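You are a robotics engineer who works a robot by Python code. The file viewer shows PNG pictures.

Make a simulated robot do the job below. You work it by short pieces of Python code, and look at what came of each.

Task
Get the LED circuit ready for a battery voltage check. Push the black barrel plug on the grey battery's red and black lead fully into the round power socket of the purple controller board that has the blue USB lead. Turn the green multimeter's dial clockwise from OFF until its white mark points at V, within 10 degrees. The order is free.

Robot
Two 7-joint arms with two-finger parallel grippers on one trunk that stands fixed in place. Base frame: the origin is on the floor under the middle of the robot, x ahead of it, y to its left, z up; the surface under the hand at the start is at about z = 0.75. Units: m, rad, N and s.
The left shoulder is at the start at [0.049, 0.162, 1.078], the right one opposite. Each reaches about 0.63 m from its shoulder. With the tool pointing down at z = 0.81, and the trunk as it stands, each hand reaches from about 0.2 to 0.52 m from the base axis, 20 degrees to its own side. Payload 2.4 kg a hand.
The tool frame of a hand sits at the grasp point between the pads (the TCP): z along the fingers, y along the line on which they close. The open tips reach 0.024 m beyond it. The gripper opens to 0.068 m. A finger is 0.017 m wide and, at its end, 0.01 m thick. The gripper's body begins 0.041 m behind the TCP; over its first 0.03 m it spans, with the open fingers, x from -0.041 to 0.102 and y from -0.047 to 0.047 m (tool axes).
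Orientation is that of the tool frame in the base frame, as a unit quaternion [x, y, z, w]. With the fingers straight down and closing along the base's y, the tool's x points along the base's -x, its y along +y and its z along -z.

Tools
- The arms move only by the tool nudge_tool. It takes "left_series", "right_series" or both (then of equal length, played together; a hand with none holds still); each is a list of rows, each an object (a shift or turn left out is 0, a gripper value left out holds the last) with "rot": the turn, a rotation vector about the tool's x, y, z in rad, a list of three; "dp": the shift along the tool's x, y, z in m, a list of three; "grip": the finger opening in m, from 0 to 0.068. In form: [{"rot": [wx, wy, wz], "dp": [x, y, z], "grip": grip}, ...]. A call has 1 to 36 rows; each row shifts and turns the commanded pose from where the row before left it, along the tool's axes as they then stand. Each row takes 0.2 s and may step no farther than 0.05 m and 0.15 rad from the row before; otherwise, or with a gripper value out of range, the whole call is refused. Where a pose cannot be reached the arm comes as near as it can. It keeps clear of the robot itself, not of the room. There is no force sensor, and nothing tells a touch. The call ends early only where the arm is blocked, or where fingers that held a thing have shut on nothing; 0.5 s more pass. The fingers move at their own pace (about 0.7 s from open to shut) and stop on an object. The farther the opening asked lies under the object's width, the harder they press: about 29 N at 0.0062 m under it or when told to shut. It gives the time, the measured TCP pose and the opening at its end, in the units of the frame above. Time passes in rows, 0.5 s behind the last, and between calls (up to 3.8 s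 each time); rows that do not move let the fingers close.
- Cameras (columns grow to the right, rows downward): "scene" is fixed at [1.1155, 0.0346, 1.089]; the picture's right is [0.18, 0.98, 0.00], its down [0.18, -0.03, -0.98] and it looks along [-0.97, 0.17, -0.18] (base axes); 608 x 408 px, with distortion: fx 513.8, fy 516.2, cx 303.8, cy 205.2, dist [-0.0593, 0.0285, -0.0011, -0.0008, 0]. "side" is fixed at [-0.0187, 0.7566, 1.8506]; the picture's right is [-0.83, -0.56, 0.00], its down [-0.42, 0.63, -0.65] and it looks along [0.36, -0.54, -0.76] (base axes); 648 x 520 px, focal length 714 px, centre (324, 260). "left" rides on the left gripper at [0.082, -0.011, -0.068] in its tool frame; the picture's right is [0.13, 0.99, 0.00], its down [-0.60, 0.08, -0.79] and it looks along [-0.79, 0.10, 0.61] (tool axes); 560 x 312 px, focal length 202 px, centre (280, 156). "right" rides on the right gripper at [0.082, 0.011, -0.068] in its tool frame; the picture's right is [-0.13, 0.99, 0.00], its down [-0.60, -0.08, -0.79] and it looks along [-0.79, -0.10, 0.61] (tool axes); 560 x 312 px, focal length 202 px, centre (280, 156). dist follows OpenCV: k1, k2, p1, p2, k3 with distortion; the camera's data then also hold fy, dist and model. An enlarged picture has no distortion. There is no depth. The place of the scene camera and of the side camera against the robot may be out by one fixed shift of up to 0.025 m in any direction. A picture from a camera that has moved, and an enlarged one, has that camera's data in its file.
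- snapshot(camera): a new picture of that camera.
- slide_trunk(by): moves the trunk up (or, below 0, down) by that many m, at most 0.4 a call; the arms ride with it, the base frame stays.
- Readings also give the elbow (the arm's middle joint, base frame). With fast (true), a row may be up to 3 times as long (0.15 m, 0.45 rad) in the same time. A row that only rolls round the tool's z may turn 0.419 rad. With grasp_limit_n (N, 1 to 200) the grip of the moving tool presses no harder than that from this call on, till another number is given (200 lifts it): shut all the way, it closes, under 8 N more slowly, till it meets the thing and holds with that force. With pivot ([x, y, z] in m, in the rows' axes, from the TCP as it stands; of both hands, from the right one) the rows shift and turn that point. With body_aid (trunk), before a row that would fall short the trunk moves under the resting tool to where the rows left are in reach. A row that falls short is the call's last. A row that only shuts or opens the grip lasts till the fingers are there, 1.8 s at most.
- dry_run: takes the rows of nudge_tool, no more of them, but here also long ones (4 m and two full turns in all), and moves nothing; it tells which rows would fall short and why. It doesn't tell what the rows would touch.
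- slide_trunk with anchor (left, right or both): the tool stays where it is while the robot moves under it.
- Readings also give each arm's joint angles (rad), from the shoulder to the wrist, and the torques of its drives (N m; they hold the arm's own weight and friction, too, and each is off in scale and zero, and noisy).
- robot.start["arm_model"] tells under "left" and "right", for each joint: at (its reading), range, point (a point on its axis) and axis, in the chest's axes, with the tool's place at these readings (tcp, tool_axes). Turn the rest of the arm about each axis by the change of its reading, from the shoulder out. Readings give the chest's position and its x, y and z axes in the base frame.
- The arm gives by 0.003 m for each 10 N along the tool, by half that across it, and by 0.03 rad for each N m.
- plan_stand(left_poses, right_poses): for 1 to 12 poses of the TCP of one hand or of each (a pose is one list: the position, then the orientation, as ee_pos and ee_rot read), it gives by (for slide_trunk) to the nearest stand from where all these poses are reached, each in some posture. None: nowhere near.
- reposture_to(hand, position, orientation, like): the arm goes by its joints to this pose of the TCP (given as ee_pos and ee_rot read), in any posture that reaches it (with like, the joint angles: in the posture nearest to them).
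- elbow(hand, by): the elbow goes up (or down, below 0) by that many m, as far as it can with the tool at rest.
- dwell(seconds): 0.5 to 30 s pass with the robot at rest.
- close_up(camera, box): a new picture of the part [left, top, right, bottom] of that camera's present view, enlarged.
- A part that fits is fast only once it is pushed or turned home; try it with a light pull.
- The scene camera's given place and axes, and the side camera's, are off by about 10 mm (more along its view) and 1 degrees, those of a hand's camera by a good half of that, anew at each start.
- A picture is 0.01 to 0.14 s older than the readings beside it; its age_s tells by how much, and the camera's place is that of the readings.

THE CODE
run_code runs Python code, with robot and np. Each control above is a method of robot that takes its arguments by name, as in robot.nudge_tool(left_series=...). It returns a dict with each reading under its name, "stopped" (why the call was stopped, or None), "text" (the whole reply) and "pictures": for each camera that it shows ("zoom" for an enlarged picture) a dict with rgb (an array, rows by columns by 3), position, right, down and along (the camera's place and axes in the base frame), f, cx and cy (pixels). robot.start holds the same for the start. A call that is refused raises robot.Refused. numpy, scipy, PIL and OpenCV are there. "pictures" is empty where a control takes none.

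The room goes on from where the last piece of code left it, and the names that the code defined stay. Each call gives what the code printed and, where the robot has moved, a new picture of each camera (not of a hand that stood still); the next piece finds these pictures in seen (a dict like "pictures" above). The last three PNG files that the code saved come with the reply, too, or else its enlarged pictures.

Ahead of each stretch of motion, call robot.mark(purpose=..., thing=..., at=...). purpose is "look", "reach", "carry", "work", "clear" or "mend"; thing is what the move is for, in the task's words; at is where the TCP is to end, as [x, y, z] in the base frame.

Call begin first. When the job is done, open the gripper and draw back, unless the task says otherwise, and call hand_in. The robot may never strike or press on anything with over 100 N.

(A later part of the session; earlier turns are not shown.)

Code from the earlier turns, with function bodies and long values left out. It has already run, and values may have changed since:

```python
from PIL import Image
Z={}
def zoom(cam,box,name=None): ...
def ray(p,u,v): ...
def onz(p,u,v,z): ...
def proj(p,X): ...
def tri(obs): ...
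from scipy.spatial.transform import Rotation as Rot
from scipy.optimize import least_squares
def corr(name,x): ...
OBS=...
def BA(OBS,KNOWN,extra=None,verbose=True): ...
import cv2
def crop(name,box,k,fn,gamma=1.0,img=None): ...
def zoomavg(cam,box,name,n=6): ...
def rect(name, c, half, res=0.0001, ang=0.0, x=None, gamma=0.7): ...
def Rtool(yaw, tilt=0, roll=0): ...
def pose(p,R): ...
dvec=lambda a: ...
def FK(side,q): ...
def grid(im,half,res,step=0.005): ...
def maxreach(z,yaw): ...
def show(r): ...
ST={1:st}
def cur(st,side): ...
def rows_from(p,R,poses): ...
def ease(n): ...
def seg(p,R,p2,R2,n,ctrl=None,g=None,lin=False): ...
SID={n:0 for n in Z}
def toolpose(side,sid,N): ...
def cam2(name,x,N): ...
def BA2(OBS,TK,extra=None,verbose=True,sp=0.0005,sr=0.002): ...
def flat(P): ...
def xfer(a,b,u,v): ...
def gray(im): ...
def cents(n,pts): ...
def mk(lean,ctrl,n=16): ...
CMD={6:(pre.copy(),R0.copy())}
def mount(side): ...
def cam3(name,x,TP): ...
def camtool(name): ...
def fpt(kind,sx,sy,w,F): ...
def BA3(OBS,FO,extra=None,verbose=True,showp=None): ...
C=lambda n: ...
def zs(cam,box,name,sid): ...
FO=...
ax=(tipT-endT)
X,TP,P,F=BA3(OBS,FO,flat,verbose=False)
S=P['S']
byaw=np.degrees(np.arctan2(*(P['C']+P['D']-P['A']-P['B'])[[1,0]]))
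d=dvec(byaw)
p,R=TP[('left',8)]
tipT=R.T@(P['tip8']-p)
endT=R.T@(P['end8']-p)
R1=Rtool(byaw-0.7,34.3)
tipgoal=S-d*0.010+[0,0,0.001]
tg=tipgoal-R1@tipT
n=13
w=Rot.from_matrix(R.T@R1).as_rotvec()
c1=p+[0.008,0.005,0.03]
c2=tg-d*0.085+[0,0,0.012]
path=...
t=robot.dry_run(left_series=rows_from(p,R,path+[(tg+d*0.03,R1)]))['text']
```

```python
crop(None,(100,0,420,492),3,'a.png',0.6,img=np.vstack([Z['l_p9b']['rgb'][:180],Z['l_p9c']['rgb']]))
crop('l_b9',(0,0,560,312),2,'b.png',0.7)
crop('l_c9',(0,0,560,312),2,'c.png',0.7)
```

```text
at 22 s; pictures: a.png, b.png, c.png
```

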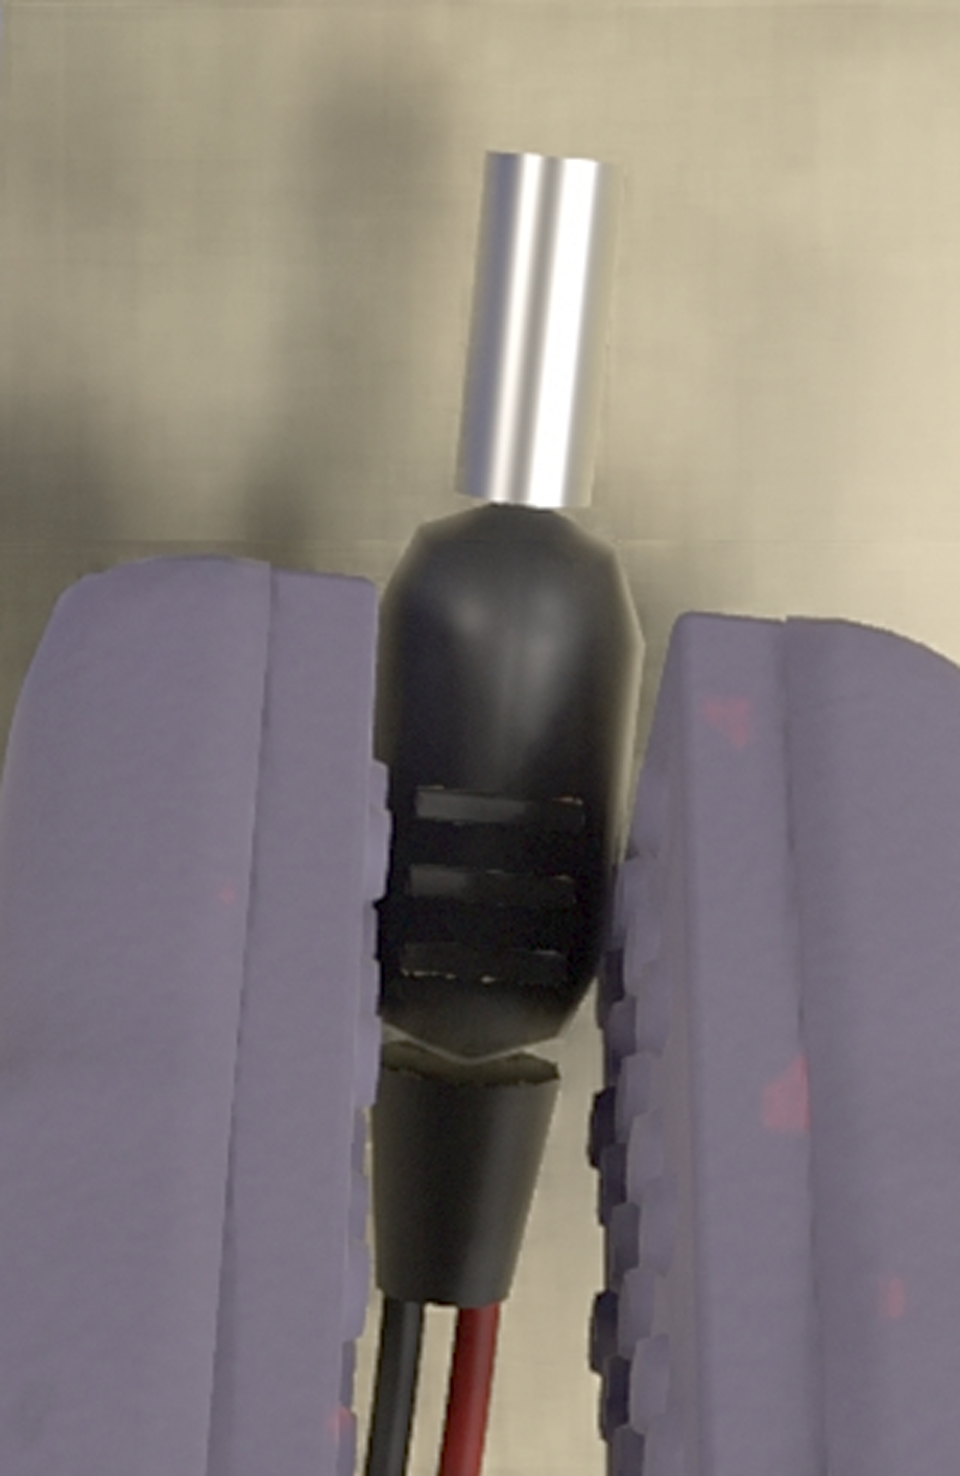

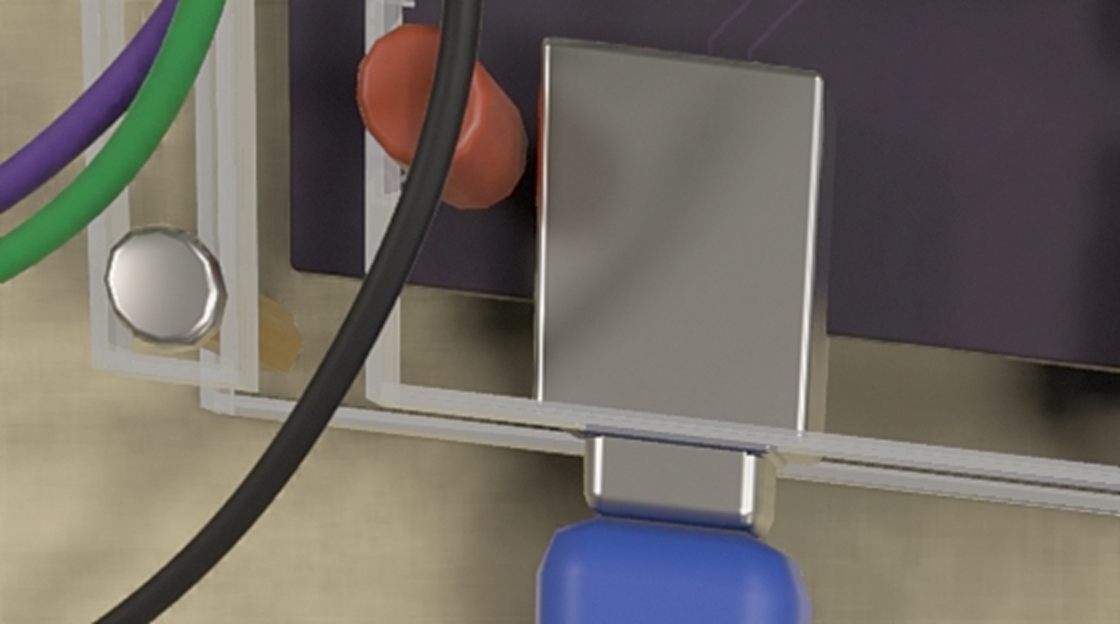

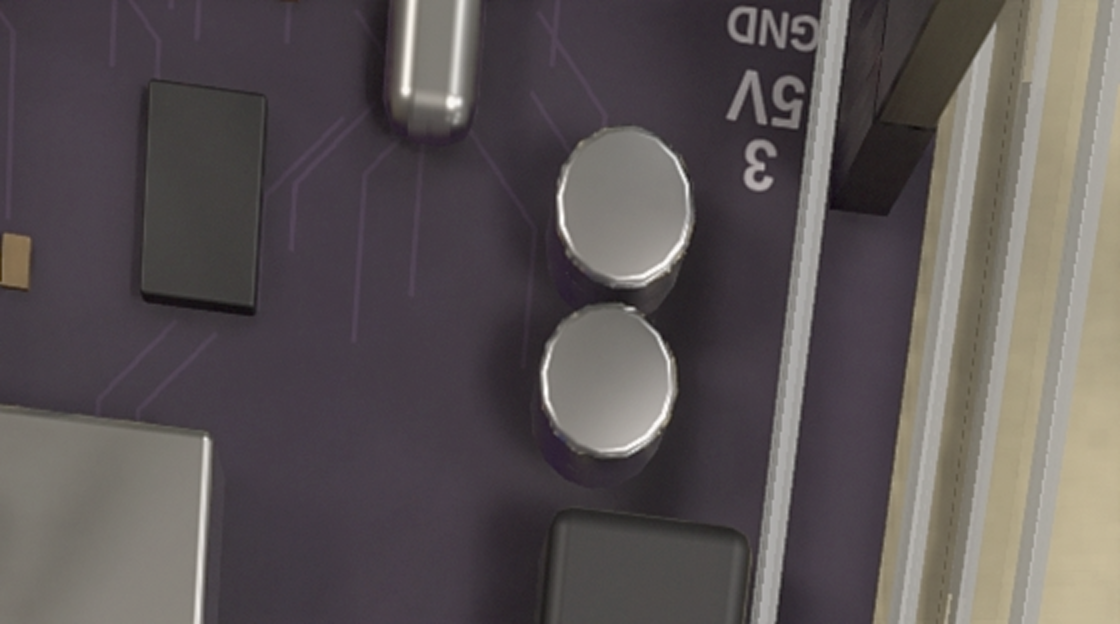

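```python
OBS['A']=[('sc_9',414.3,229.6),('l_board',140,271.2),('s_9',230.0,218.2),('l_board1',71,290.5),('l_a9',471.6,73.1)]
OBS['B']=[('sc_board',123.5,89),('l_board',175,116),('s_9',425.8,299.0),('l_board1',157,112),('l_b9',81.3,141.3)]
OBS['S']=[('sc_board',241.5,185.6),('sc_9',359.7,243.1),('l_board1',61.7,229.9),('l_a9',304.4,105.1)]
OBS['cap1']=[('l_c9',304.2,189.2),('s_9',255.4,301.0),('l_board',189,222.3),('l_board1',150,228)]
OBS['cap2']=[('l_c9',312.2,103.2),('s_9',242.4,323.4),('l_board',207.4,221),('l_board1',179,227)]
OBS['acr']=[('sc_9',377.6,220.4),('s_9',264.4,219.6),('l_a9',372.6,104.6)]
OBS['tip9']=[('l_a9',285.4,202.4),('s_9',306.2,210.0),('sc_9',331.2,242.0)]
OBS['end9']=[('l_p9c',247.3,252.0),('sc_9',217.1,262.4)]
FO+=[('l_p9b',225.3,192.3,'left','c',1,-1),('l_p9b',327,203.7,'left','c',1,1),('s_9',311.6,151.6,'left','c',1,1),('s_9',342.6,165.0,'left','c',1,-1)]
X,TP,P,F=BA3(OBS,FO,flat,showp=['S','tip9','end9','A','B','C','D','acr','cap1','cap2','ptip'])
S=P['S'];byaw=np.degrees(np.arctan2(*(P['C']+P['D']-P['A']-P['B'])[[1,0]]));print(byaw,np.degrees(np.arctan2(*(P['A']-P['B'])[[1,0]]))+90)
d=dvec(byaw);lat=dvec(byaw-90);Bm=np.stack([lat,d,[0,0,1]])
for k in (8,9):
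    p,R=TP[('left',k)];print(k,R.T@(P['tip%d'%k]-p),R.T@(P['end%d'%k]-p))
print('tip',Bm@(P['tip9']-S)*1000,'end',Bm@(P['end9']-S)*1000,'acr',Bm@(P['acr']-S)*1000)
def rect3(name,c,half,res,ang,gamma=0.7):
    p=C(name);n=int(round(2*half/res));up=dvec(ang);rt=dvec(ang-90);jj,ii=np.meshgrid(np.arange(n),np.arange(n))
    W=np.array(c)+((jj-n/2)*res)[...,None]*rt-((ii-n/2)*res)[...,None]*up
    uv=proj(p,W.reshape(-1,3)).reshape(n,n,2).astype(np.float32)
    return ((cv2.remap(p['rgb'],uv[...,0],uv[...,1],cv2.INTER_CUBIC)/255.)**gamma*255).astype(np.uint8)
Image.fromarray(grid(rect3('l_a9',S,0.025,0.00005,byaw),0.025,0.00005)).save('a.png')
zs('scene',[395,300,515,380],'sc_bat9',9);crop('sc_bat9',(0,0,608,410),1.5,'b.png')
```

```text
cost 75.94704942828868 243
[[-0.0259  0.0132  0.0011 -0.0045 -0.006  -0.0154]
 [ 0.0047 -0.0019  0.0126 -0.0085 -0.0019 -0.0054]
 [ 0.0018 -0.0033  0.0013 -0.0016 -0.0138 -0.0038]
 [-0.0034  0.0002  0.0074  0.0005 -0.0029 -0.0011]]
F [0.008  0.0009 0.0238 0.0089]
('left', 0) [0.3138 0.3042 1.1241] read-true [ 0.0001 -0.0008 -0.0007] cam-true [-0.0017  0.0003 -0.0007] [-0.0002 -0.0003 -0.0007] 0.0682
('left', 1) [0.3395 0.3037 0.8997] read-true [-0.0006 -0.0012 -0.0001] cam-true [0.0015 0.0003 0.0004] [-0.0001 -0.0009  0.0015] 0.0681
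('left', 6) [0.3853 0.3097 0.7968] read-true [-0.0001 -0.002   0.0007] cam-true [0.0009 0.0003 0.0008] [ 0.0008  0.001  -0.0009] 0.0255
('left', 7) [0.3889 0.3089 0.7766] read-true [-0.0007 -0.0011 -0.0006] cam-true [-0.0002  0.0017 -0.0001] [ 0.0002  0.0001 -0.0008] 0.0254
('left', 8) [0.3875 0.31   0.7756] read-true [-0.0001  0.0003 -0.0006] cam-true [0.0004 0.0022 0.0005] [ 0.0011 -0.0008  0.0011] 0.0079
('left', 9) [0.4665 0.4409 0.7817] read-true [ 0.0003 -0.0003  0.0005] cam-true [0.0001 0.0005 0.0004] [ 0.0014  0.0003 -0.0005] 0.0079
('right', 0) [ 0.3268 -0.0192  1.0905] read-true [ 0.0016 -0.0011  0.0003] cam-true [ 0.0001 -0.      0.0001] [-0.0019  0.0001  0.0012] 0.0678
('right', 1) [ 0.3262 -0.0193  0.8915] read-true [-0.0015 -0.0002 -0.0013] cam-true [ 0.001   0.0007 -0.0003] [ 0.0009 -0.0003  0.0017] 0.0679
('right', 2) [ 0.4726 -0.1085  0.8249] read-true [-0.0008  0.      0.0002] cam-true [-0.0002  0.0003  0.0005] [0.0001 0.0013 0.0009] 0.0281
A [0.4714 0.4881 0.7684] [0.0004 0.0004 0.0005]
B [0.4137 0.4761 0.7684] [0.0004 0.0004 0.0005]
C [0.4565 0.5603 0.7684] [0.0005 0.0005 0.0005]
D [0.3989 0.5483 0.7684] [0.0005 0.0005 0.0005]
ptip [0.3918 0.343  0.7548] [0.0003 0.0003 0.0004]
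S [0.4588 0.482  0.7599] [0.0004 0.0004 0.0005]
cap1 [0.4525 0.5003 0.7631] [0.0004 0.0004 0.0005]
cap2 [0.4512 0.5066 0.7632] [0.0004 0.0004 0.0005]
acr [0.4639 0.4831 0.7682] [0.0004 0.0004 0.0005]
tip9 [0.4597 0.4732 0.761 ] [0.0004 0.0004 0.0005]
end9 [0.4673 0.4363 0.7612] [0.0004 0.0004 0.0005]
  res pend s_plug [-1.7  0.1]
  res mark r_mm2 [ 0.3 -2. ]
  res mark s_mm [-0.2 -1.2]
  res rprobe r_mm2 [-0.   1.5]
  res rprobe s_mm [1.3 1.2]
  res cap2 l_board1 [-1.2 -0.1]
  res s_rf c -1 -1 [ 0.4 -2.2]
101.58750833136854 101.70919610926607
8 [ 0.0156 -0.0004  0.0358] [-0.0156  0.0002  0.0145]
9 [ 0.0157 -0.0002  0.0357] [-0.0154  0.0001  0.0143]
tip [-0.9262 -8.756   1.1686] end [ -0.8155 -46.5113   1.3435] acr [5.256  0.0433 8.3025]
sc_bat9 4.94 times; it has an f, cx and cy of its own (410, 608, 3) 2536.5 -452.4 -466.5
at 22 s; pictures: a.png, b.png
```

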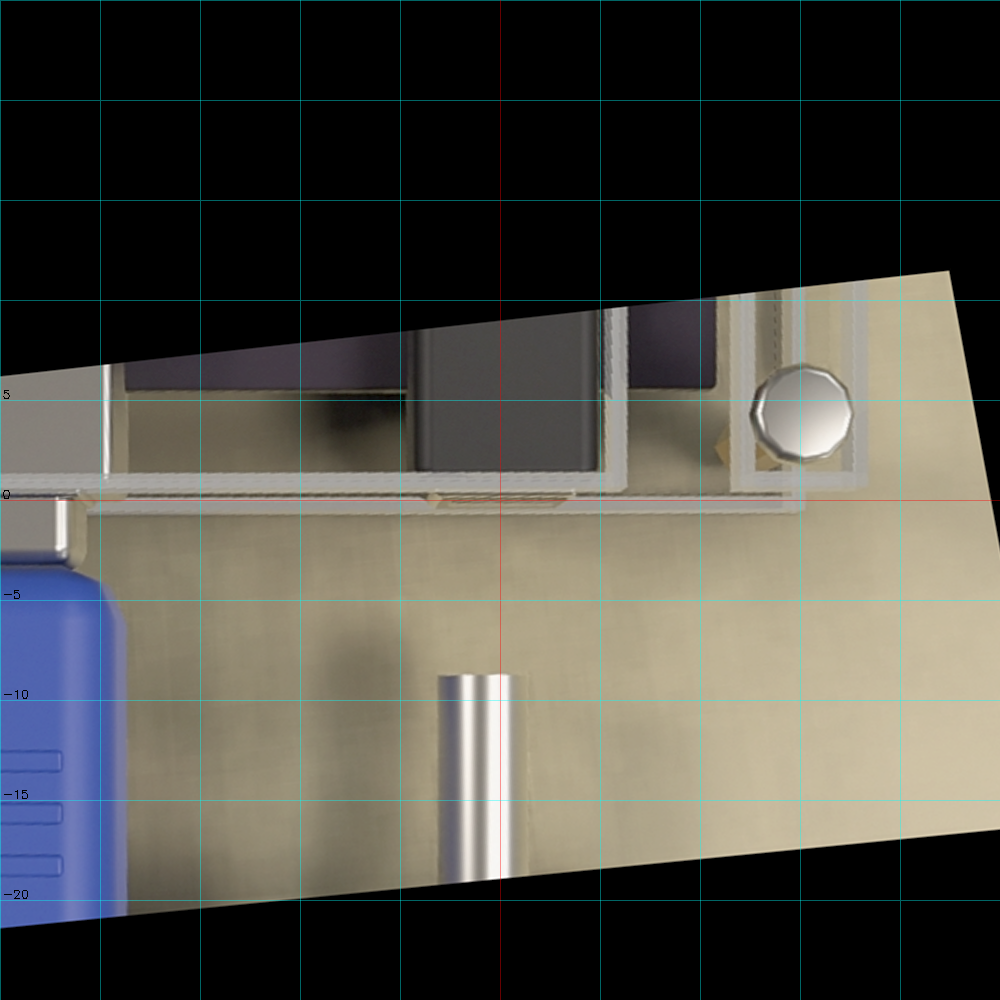

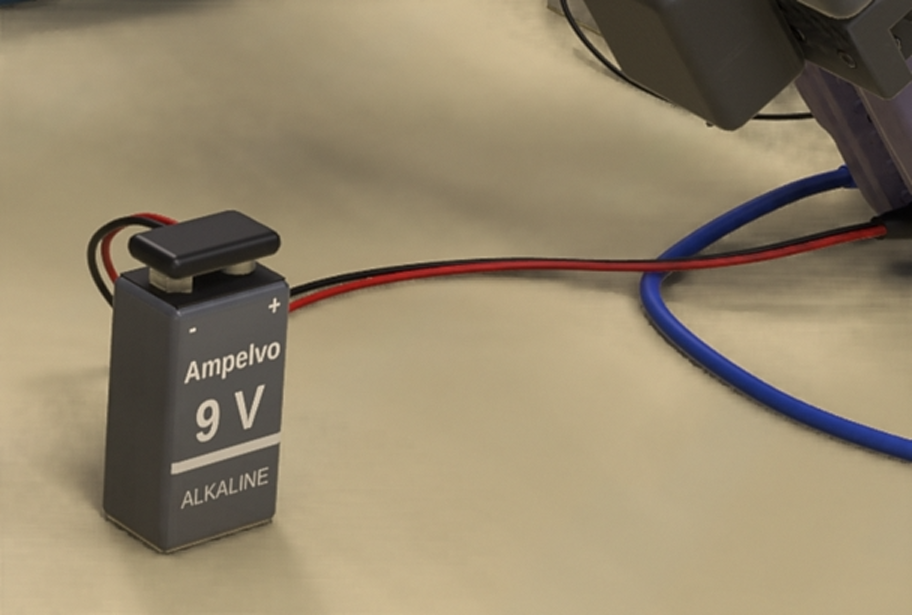

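```python
p,R=TP[('left',9)]
mv=Bm.T@np.array([0.00093,0.0065,-0.00117])
robot.mark(purpose='carry',thing="black barrel plug",at=(p+mv).tolist())
st=robot.nudge_tool(left_series=rows_from(p,R,seg(p,R,p+mv,R,3)));ST[10]=st;print(st['left_ee_pos'],st['left_ee_rot'],st['left_joint torques'],st['stopped'],p+mv)
def shots(k):
    for cam,box,n in (('left',[236,55,329,107],'l_a%d'),('left',[185,40,278,92],'l_b%d'),('left',[236,110,329,162],'l_p%dc'),('left',[236,10,329,62],'l_c%d'),('scene',[475,285,576,353],'sc_%d'),('side',[120,425,228,511],'s_%d')):
        Z[n%k]=robot.close_up(camera=cam,box=box)['pictures']['zoom'];SID[n%k]=k
    crop('l_a%d'%k,(230,30,530,312),4,'a.png',0.7);crop('s_%d'%k,(210,110,450,350),5,'b.png',0.7);crop('sc_%d'%k,(200,200,440,320),6,'c.png',0.6)
shots(10)
```

```text
[0.4649, 0.4465, 0.7809] [0.606, 0.739, 0.185, -0.229] [6.07, -1.7, 3.71, -0.84, -0.62, -0.14, -0.01] None [0.4661 0.4474 0.7806]
at 23 s; pictures: scene, left, side, a.png, b.png, c.png
```

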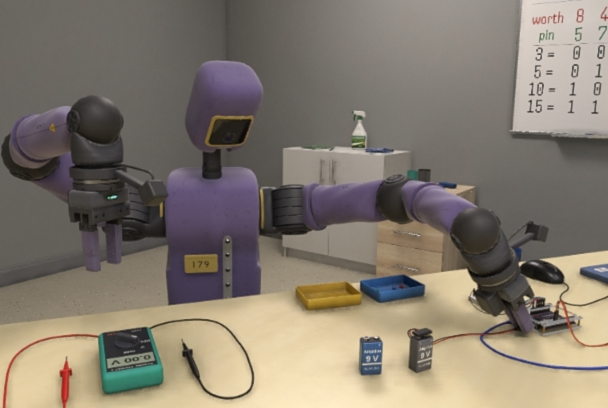

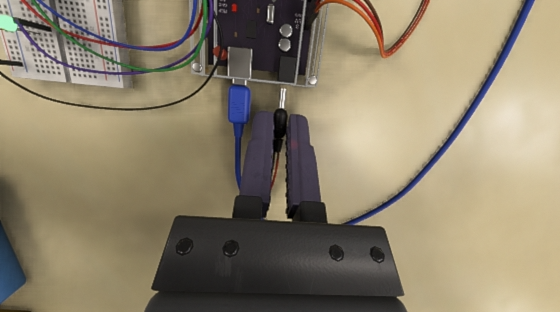

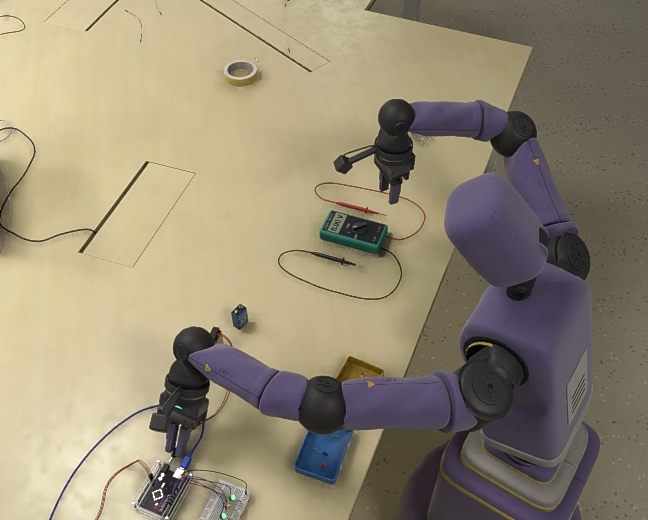

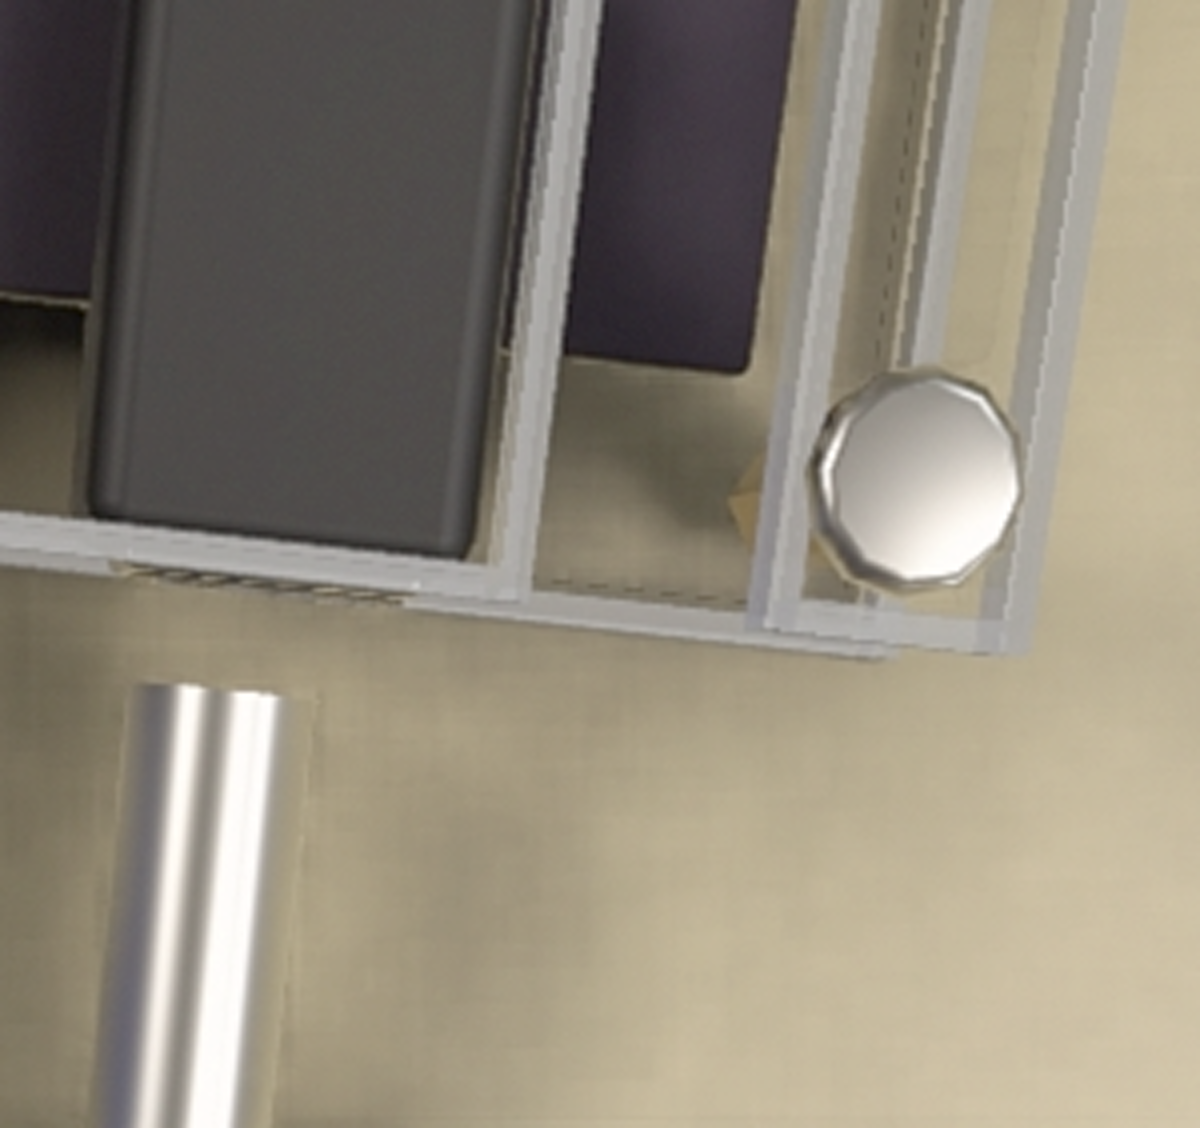

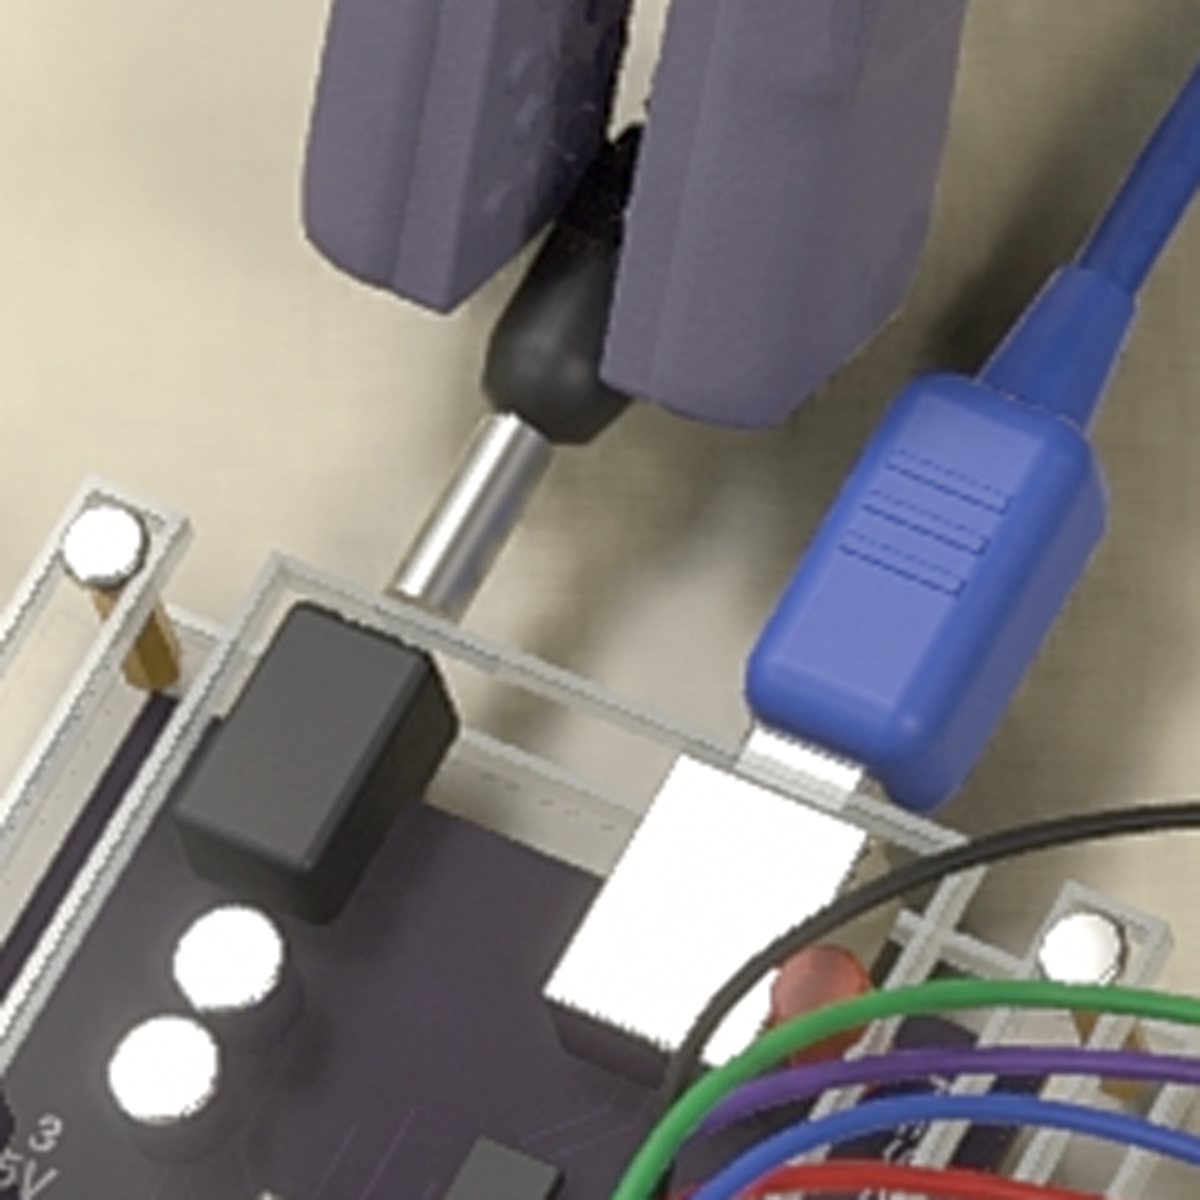

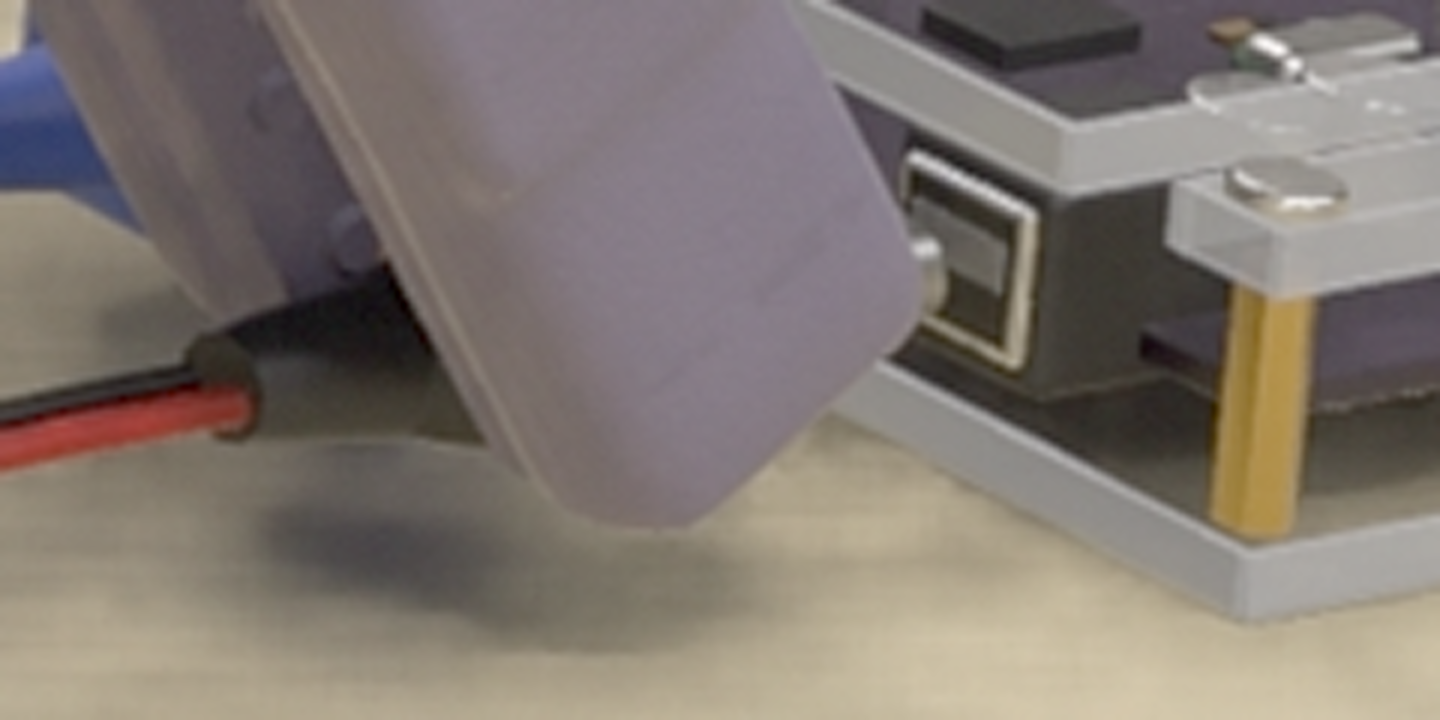

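```python
p9,R9=TP[('left',9)]
fc=p9+R9@fpt('c',1,1,0.0079,F);fo=p9+R9@fpt('o',0,1,0.0079,F)
def solve(ds,dsc,dA):
    # shifts (zoom px) since state 9 of: side finger corner, scene finger tip, screw A in the hand camera
    def res(t):
        t=Bm.T@t/1000;r=[]
        if ds is not None:r.append(proj(C('s_9'),fc+t)-proj(C('s_9'),fc)-ds)
        if dsc is not None:r.append(proj(C('sc_9'),fo+t)-proj(C('sc_9'),fo)-dsc)
        if dA is not None:r.append(0.5*(proj(C('l_a9'),P['A']-t)-proj(C('l_a9'),P['A'])-dA))
        return np.concatenate(r)
    s=least_squares(res,np.zeros(3));print('moved',s.x,'tip rel. socket',s.x+Bm@(P['tip9']-S)*1000,'res',s.fun.round(2));return s.x+Bm@(P['tip9']-S)*1000
def tm(a,b,box,search=70):
    def G(n):
        g=cv2.GaussianBlur(Z[n]['rgb'].astype(np.float32),(0,0),0.8);return g
    l,t,r_,b_=box;A=G(a)[t:b_,l:r_];B=G(b);l0,t0_=max(0,l-search),max(0,t-search)
    m=cv2.matchTemplate(B[t0_:b_+search,l0:r_+search],A,cv2.TM_CCOEFF_NORMED);_,mx,_,(x,y)=cv2.minMaxLoc(m)
    sp=lambda a,b,c:0.5*(a-c)/(a-2*b+c)
    return np.array([l0+x+sp(*m[y,x-1:x+2])-l,t0_+y+sp(*m[y-1:y+2,x])-t]),round(mx,3)
print(tm('s_9','s_10',(280,110,365,190)),tm('sc_9','sc_10',(225,240,320,292)),tm('l_a9','l_a10',(440,42,500,104),160))
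e=solve(np.array([-64,105])/5,np.array([121,9])/6,np.array([460.4-471.6,148.9-73.1]))
```

```text
(array([-12.5726,  21.309 ], dtype=float32), 0.992) (array([19.9088,  1.3024], dtype=float32), 0.949) (array([-11.0052,  75.2602], dtype=float32), 0.968)
moved [ 0.3663  6.2607 -1.1416] tip rel. socket [-0.56   -2.4952  0.027 ] res [ 0.38  0.64 -0.32 -0.2  -0.59 -0.17]
at 23 s; pictures: none, as the robot has not moved
```

```python
def bmove(steps,purpose,thing="black barrel plug",**kw):
    global st
    p,_=cur(st,'left');tot=Bm.T@np.sum(steps,0)/1000
    robot.mark(purpose=purpose,thing=thing,at=(p+tot).tolist())
    st=robot.nudge_tool(left_series=[{'dp':(R9.T@Bm.T@np.array(s)/1000).tolist()} for s in steps],**kw)
    print(st['left_ee_pos'],st['left_ee_rot'],st['left_grip_width'],st['left_joint torques'],st['stopped'])
bmove([[0.55,1,0],[0,1.5,0],[0,1.5,0],[0,1.5,0],[0,1.5,0],[0,1.5,0]],'work');ST[11]=st
shots(11)
def meas(k):
    a=tm('s_9','s_%d'%k,(280,110,365,170),90);b=tm('sc_9','sc_%d'%k,(225,240,320,292),90)
    print('side',a,'scene',b,'board side',tm('s_9','s_%d'%k,(170,370,280,500),40),'board scene',tm('sc_9','sc_%d'%k,(470,190,600,290),40))
    return solve(a[0],b[0],None)
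e=meas(11)
```

```text
[0.466, 0.4549, 0.7801] [0.606, 0.739, 0.185, -0.229] 0.0078 [6.75, -1.54, 3.21, -0.9, -0.58, -0.11, -0.02] None
side (array([-36.2338,  46.8823], dtype=float32), 0.99) scene (array([52.1545,  0.0997], dtype=float32), 0.877) board side (array([-1.3017, -0.4091], dtype=float32), 0.972) board scene (array([1.5989, 0.787 ], dtype=float32), 0.989)
moved [ 2.5163 14.8353 -1.2019] tip rel. socket [ 1.5901  6.0794 -0.0333] res [ 0.39 -0.1   0.36  0.02]
at 25 s; pictures: scene, left, side, a.png, b.png, c.png
```

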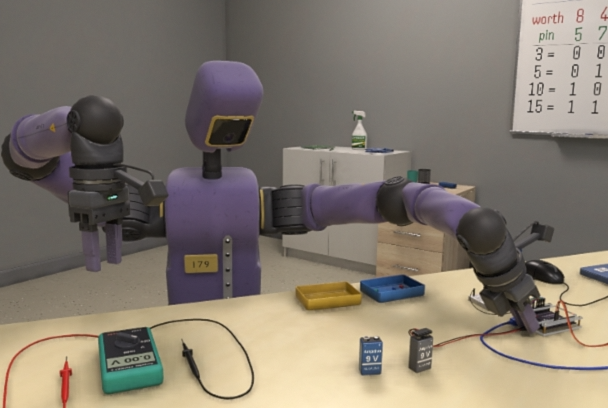

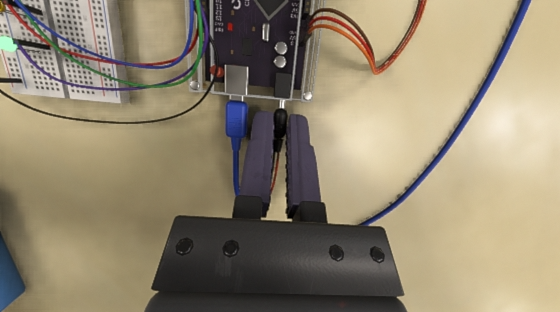

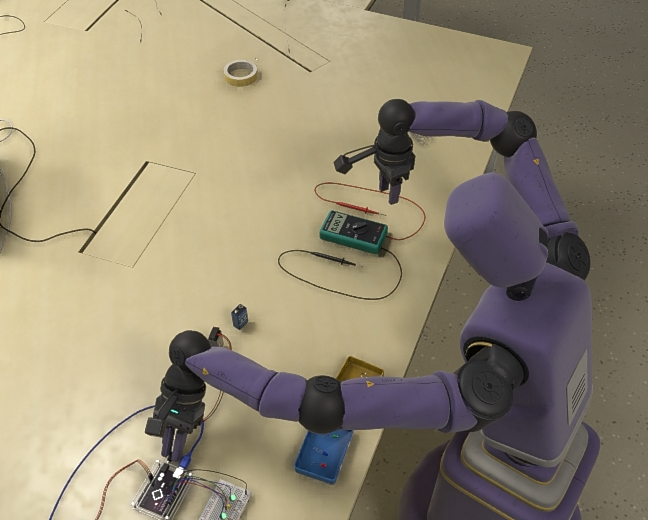

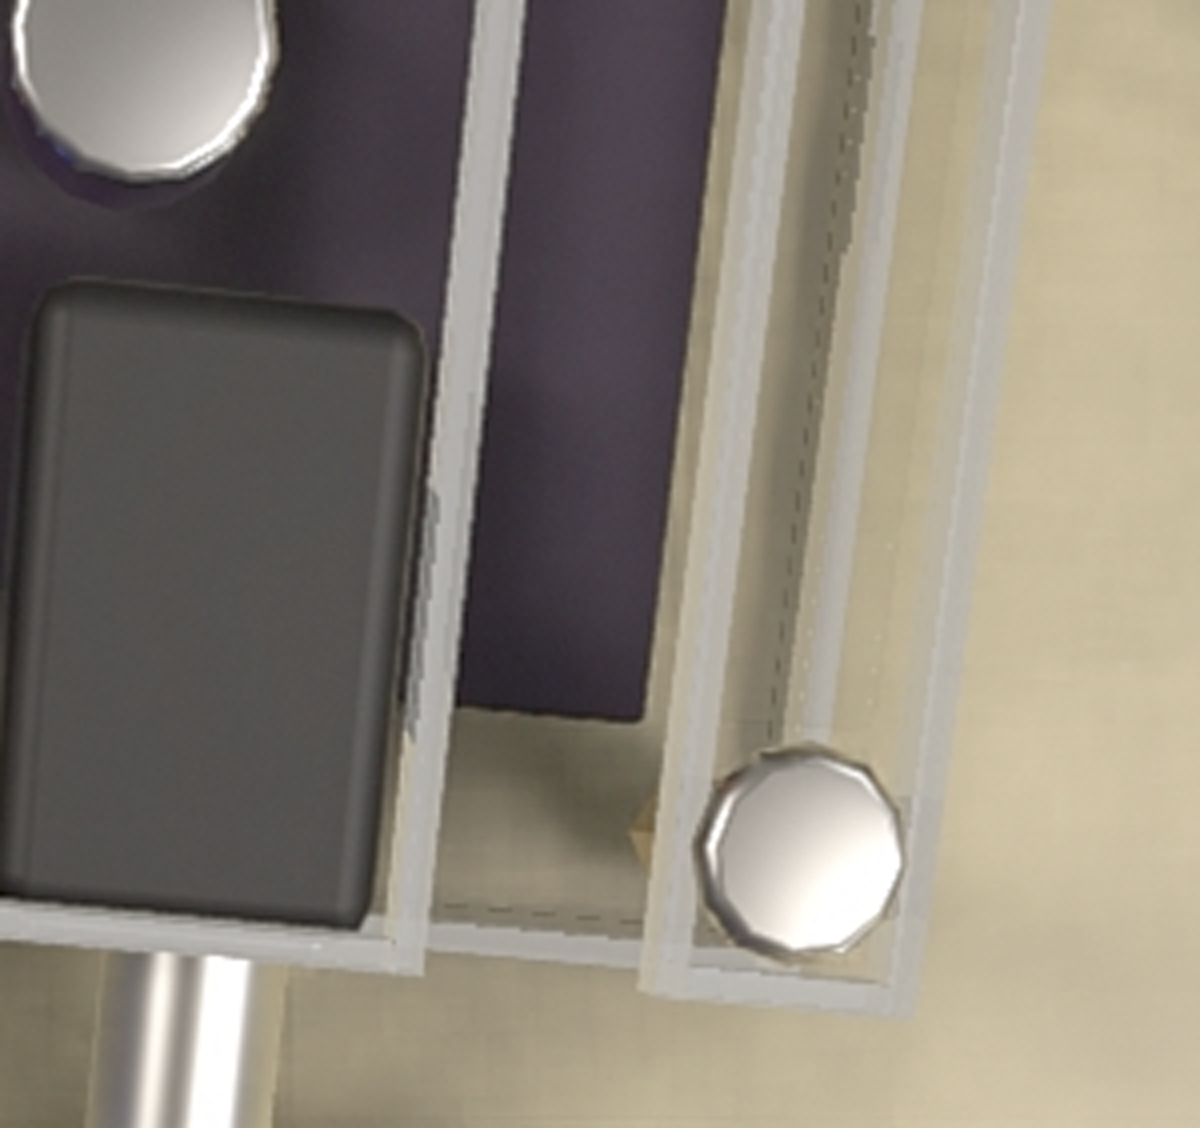

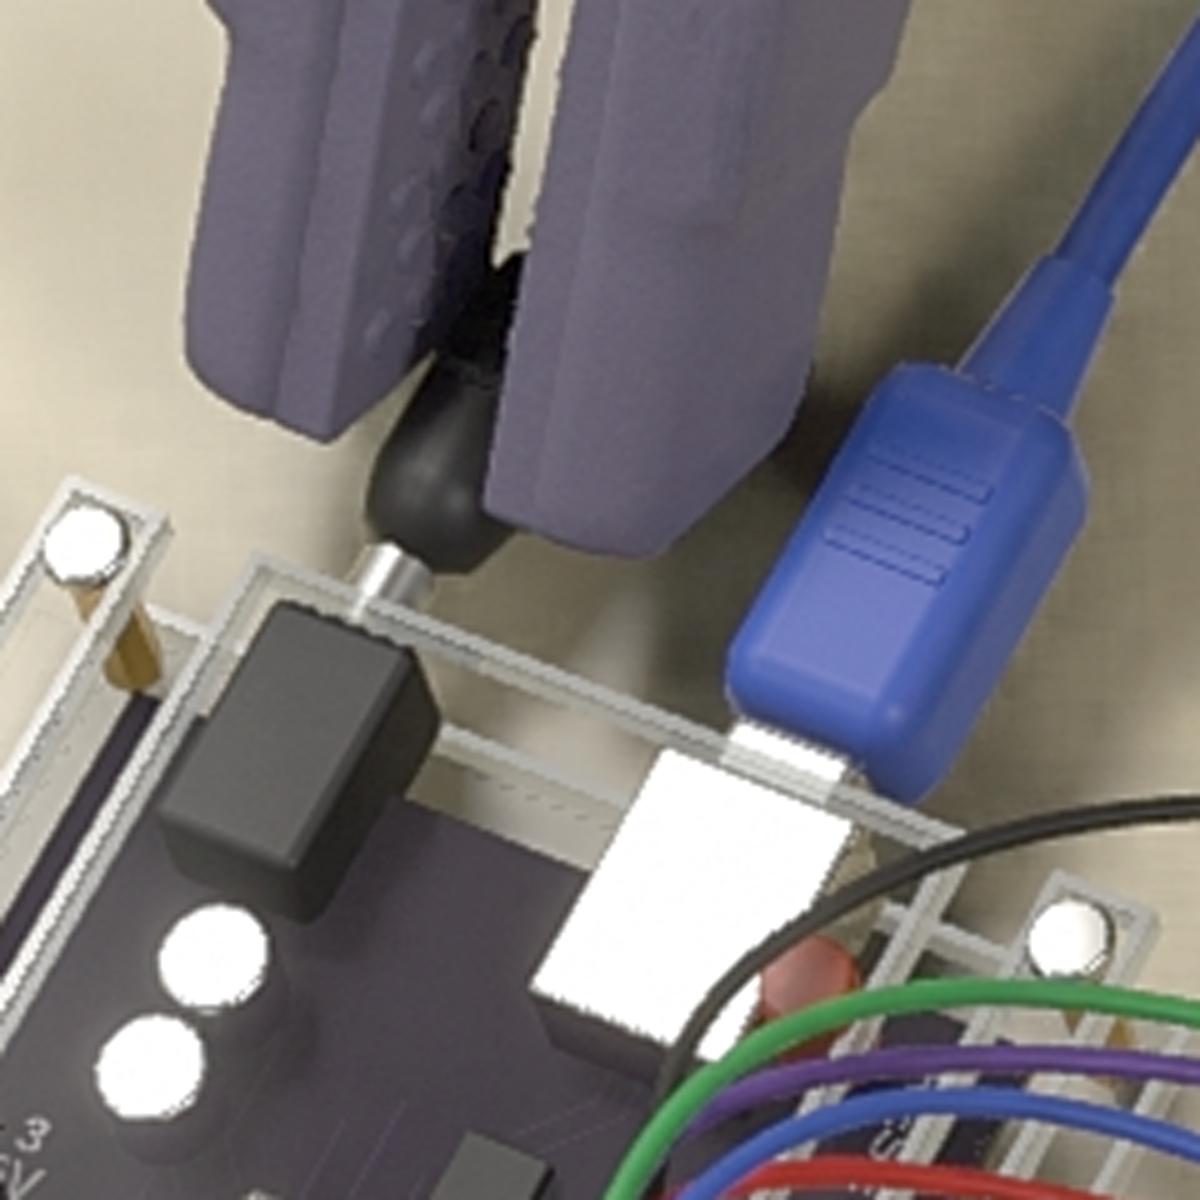

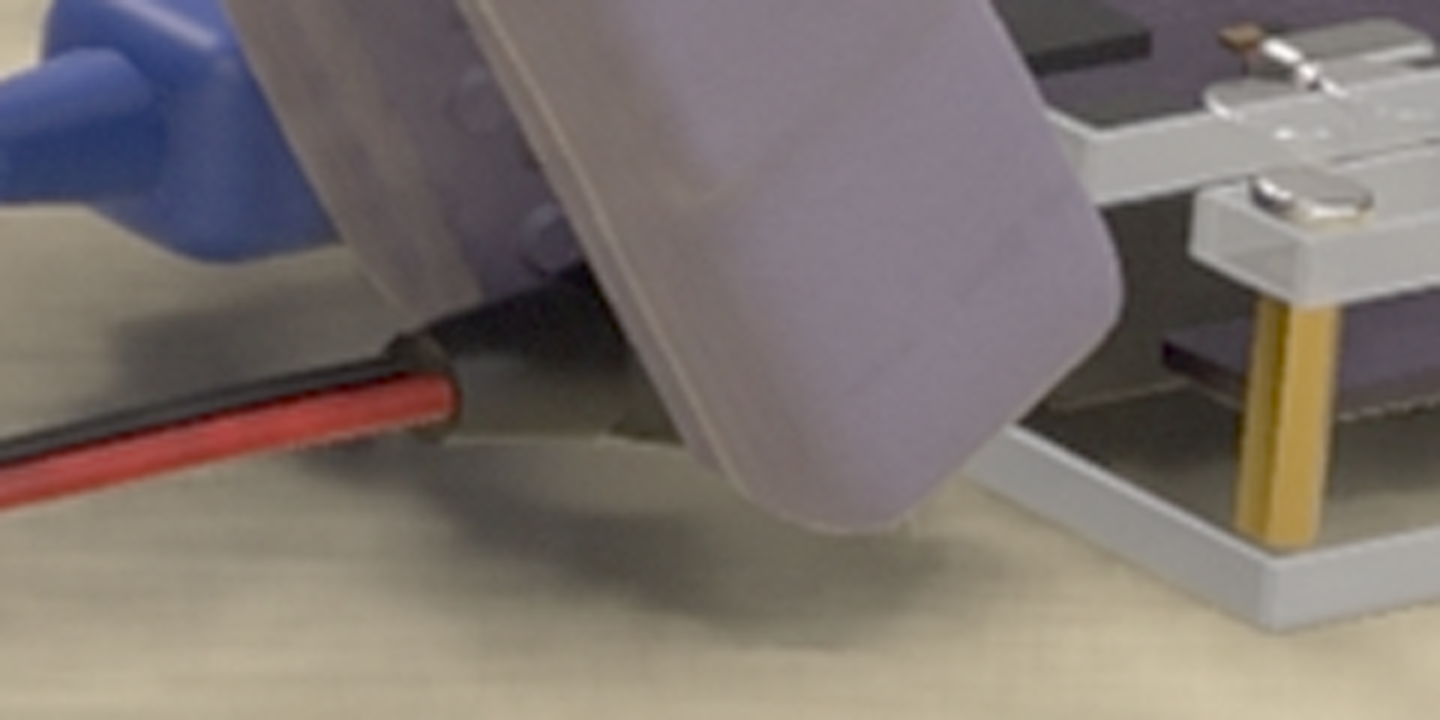

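```python
bmove([[-0.25,1.4,0],[-0.25,1.4,0],[0,1.4,0],[0,1.3,0]],'work');ST[12]=st
shots(12)
e=meas(12)
Z['l_d12']=robot.close_up(camera='left',box=[236,80,329,132])['pictures']['zoom'];crop('l_d12',(0,0,560,312),2.5,'a.png',0.7)
```

```text
[0.4638, 0.4602, 0.779] [0.606, 0.739, 0.185, -0.229] 0.0078 [5.92, -1.32, 3.02, -1.12, -0.64, -0.1, -0.03] None
Traceback (most recent call last):
  File "code42", line 4, in <module>
    e=meas(12)
  File "code41", line 12, in meas
    print('side',a,'scene',b,'board side',tm('s_9','s_%d'%k,(170,370,280,500),40),'board scene',tm('sc_9','sc_%d'%k,(470,190,600,290),40))
                                                                                                ~~^^^^^^^^^^^^^^^^^^^^^^^^^^^^^^^^^^^^^^^
  File "code40", line 19, in tm
    return np.array([l0+x+sp(*m[y,x-1:x+2])-l,t0_+y+sp(*m[y-1:y+2,x])-t]),round(mx,3)
                          ~~^^^^^^^^^^^^^^^
TypeError: tm.<locals>.<lambda>() missing 1 required positional argument: 'c'
at 26 s; pictures: scene, left, side, a.png, b.png, c.png
```

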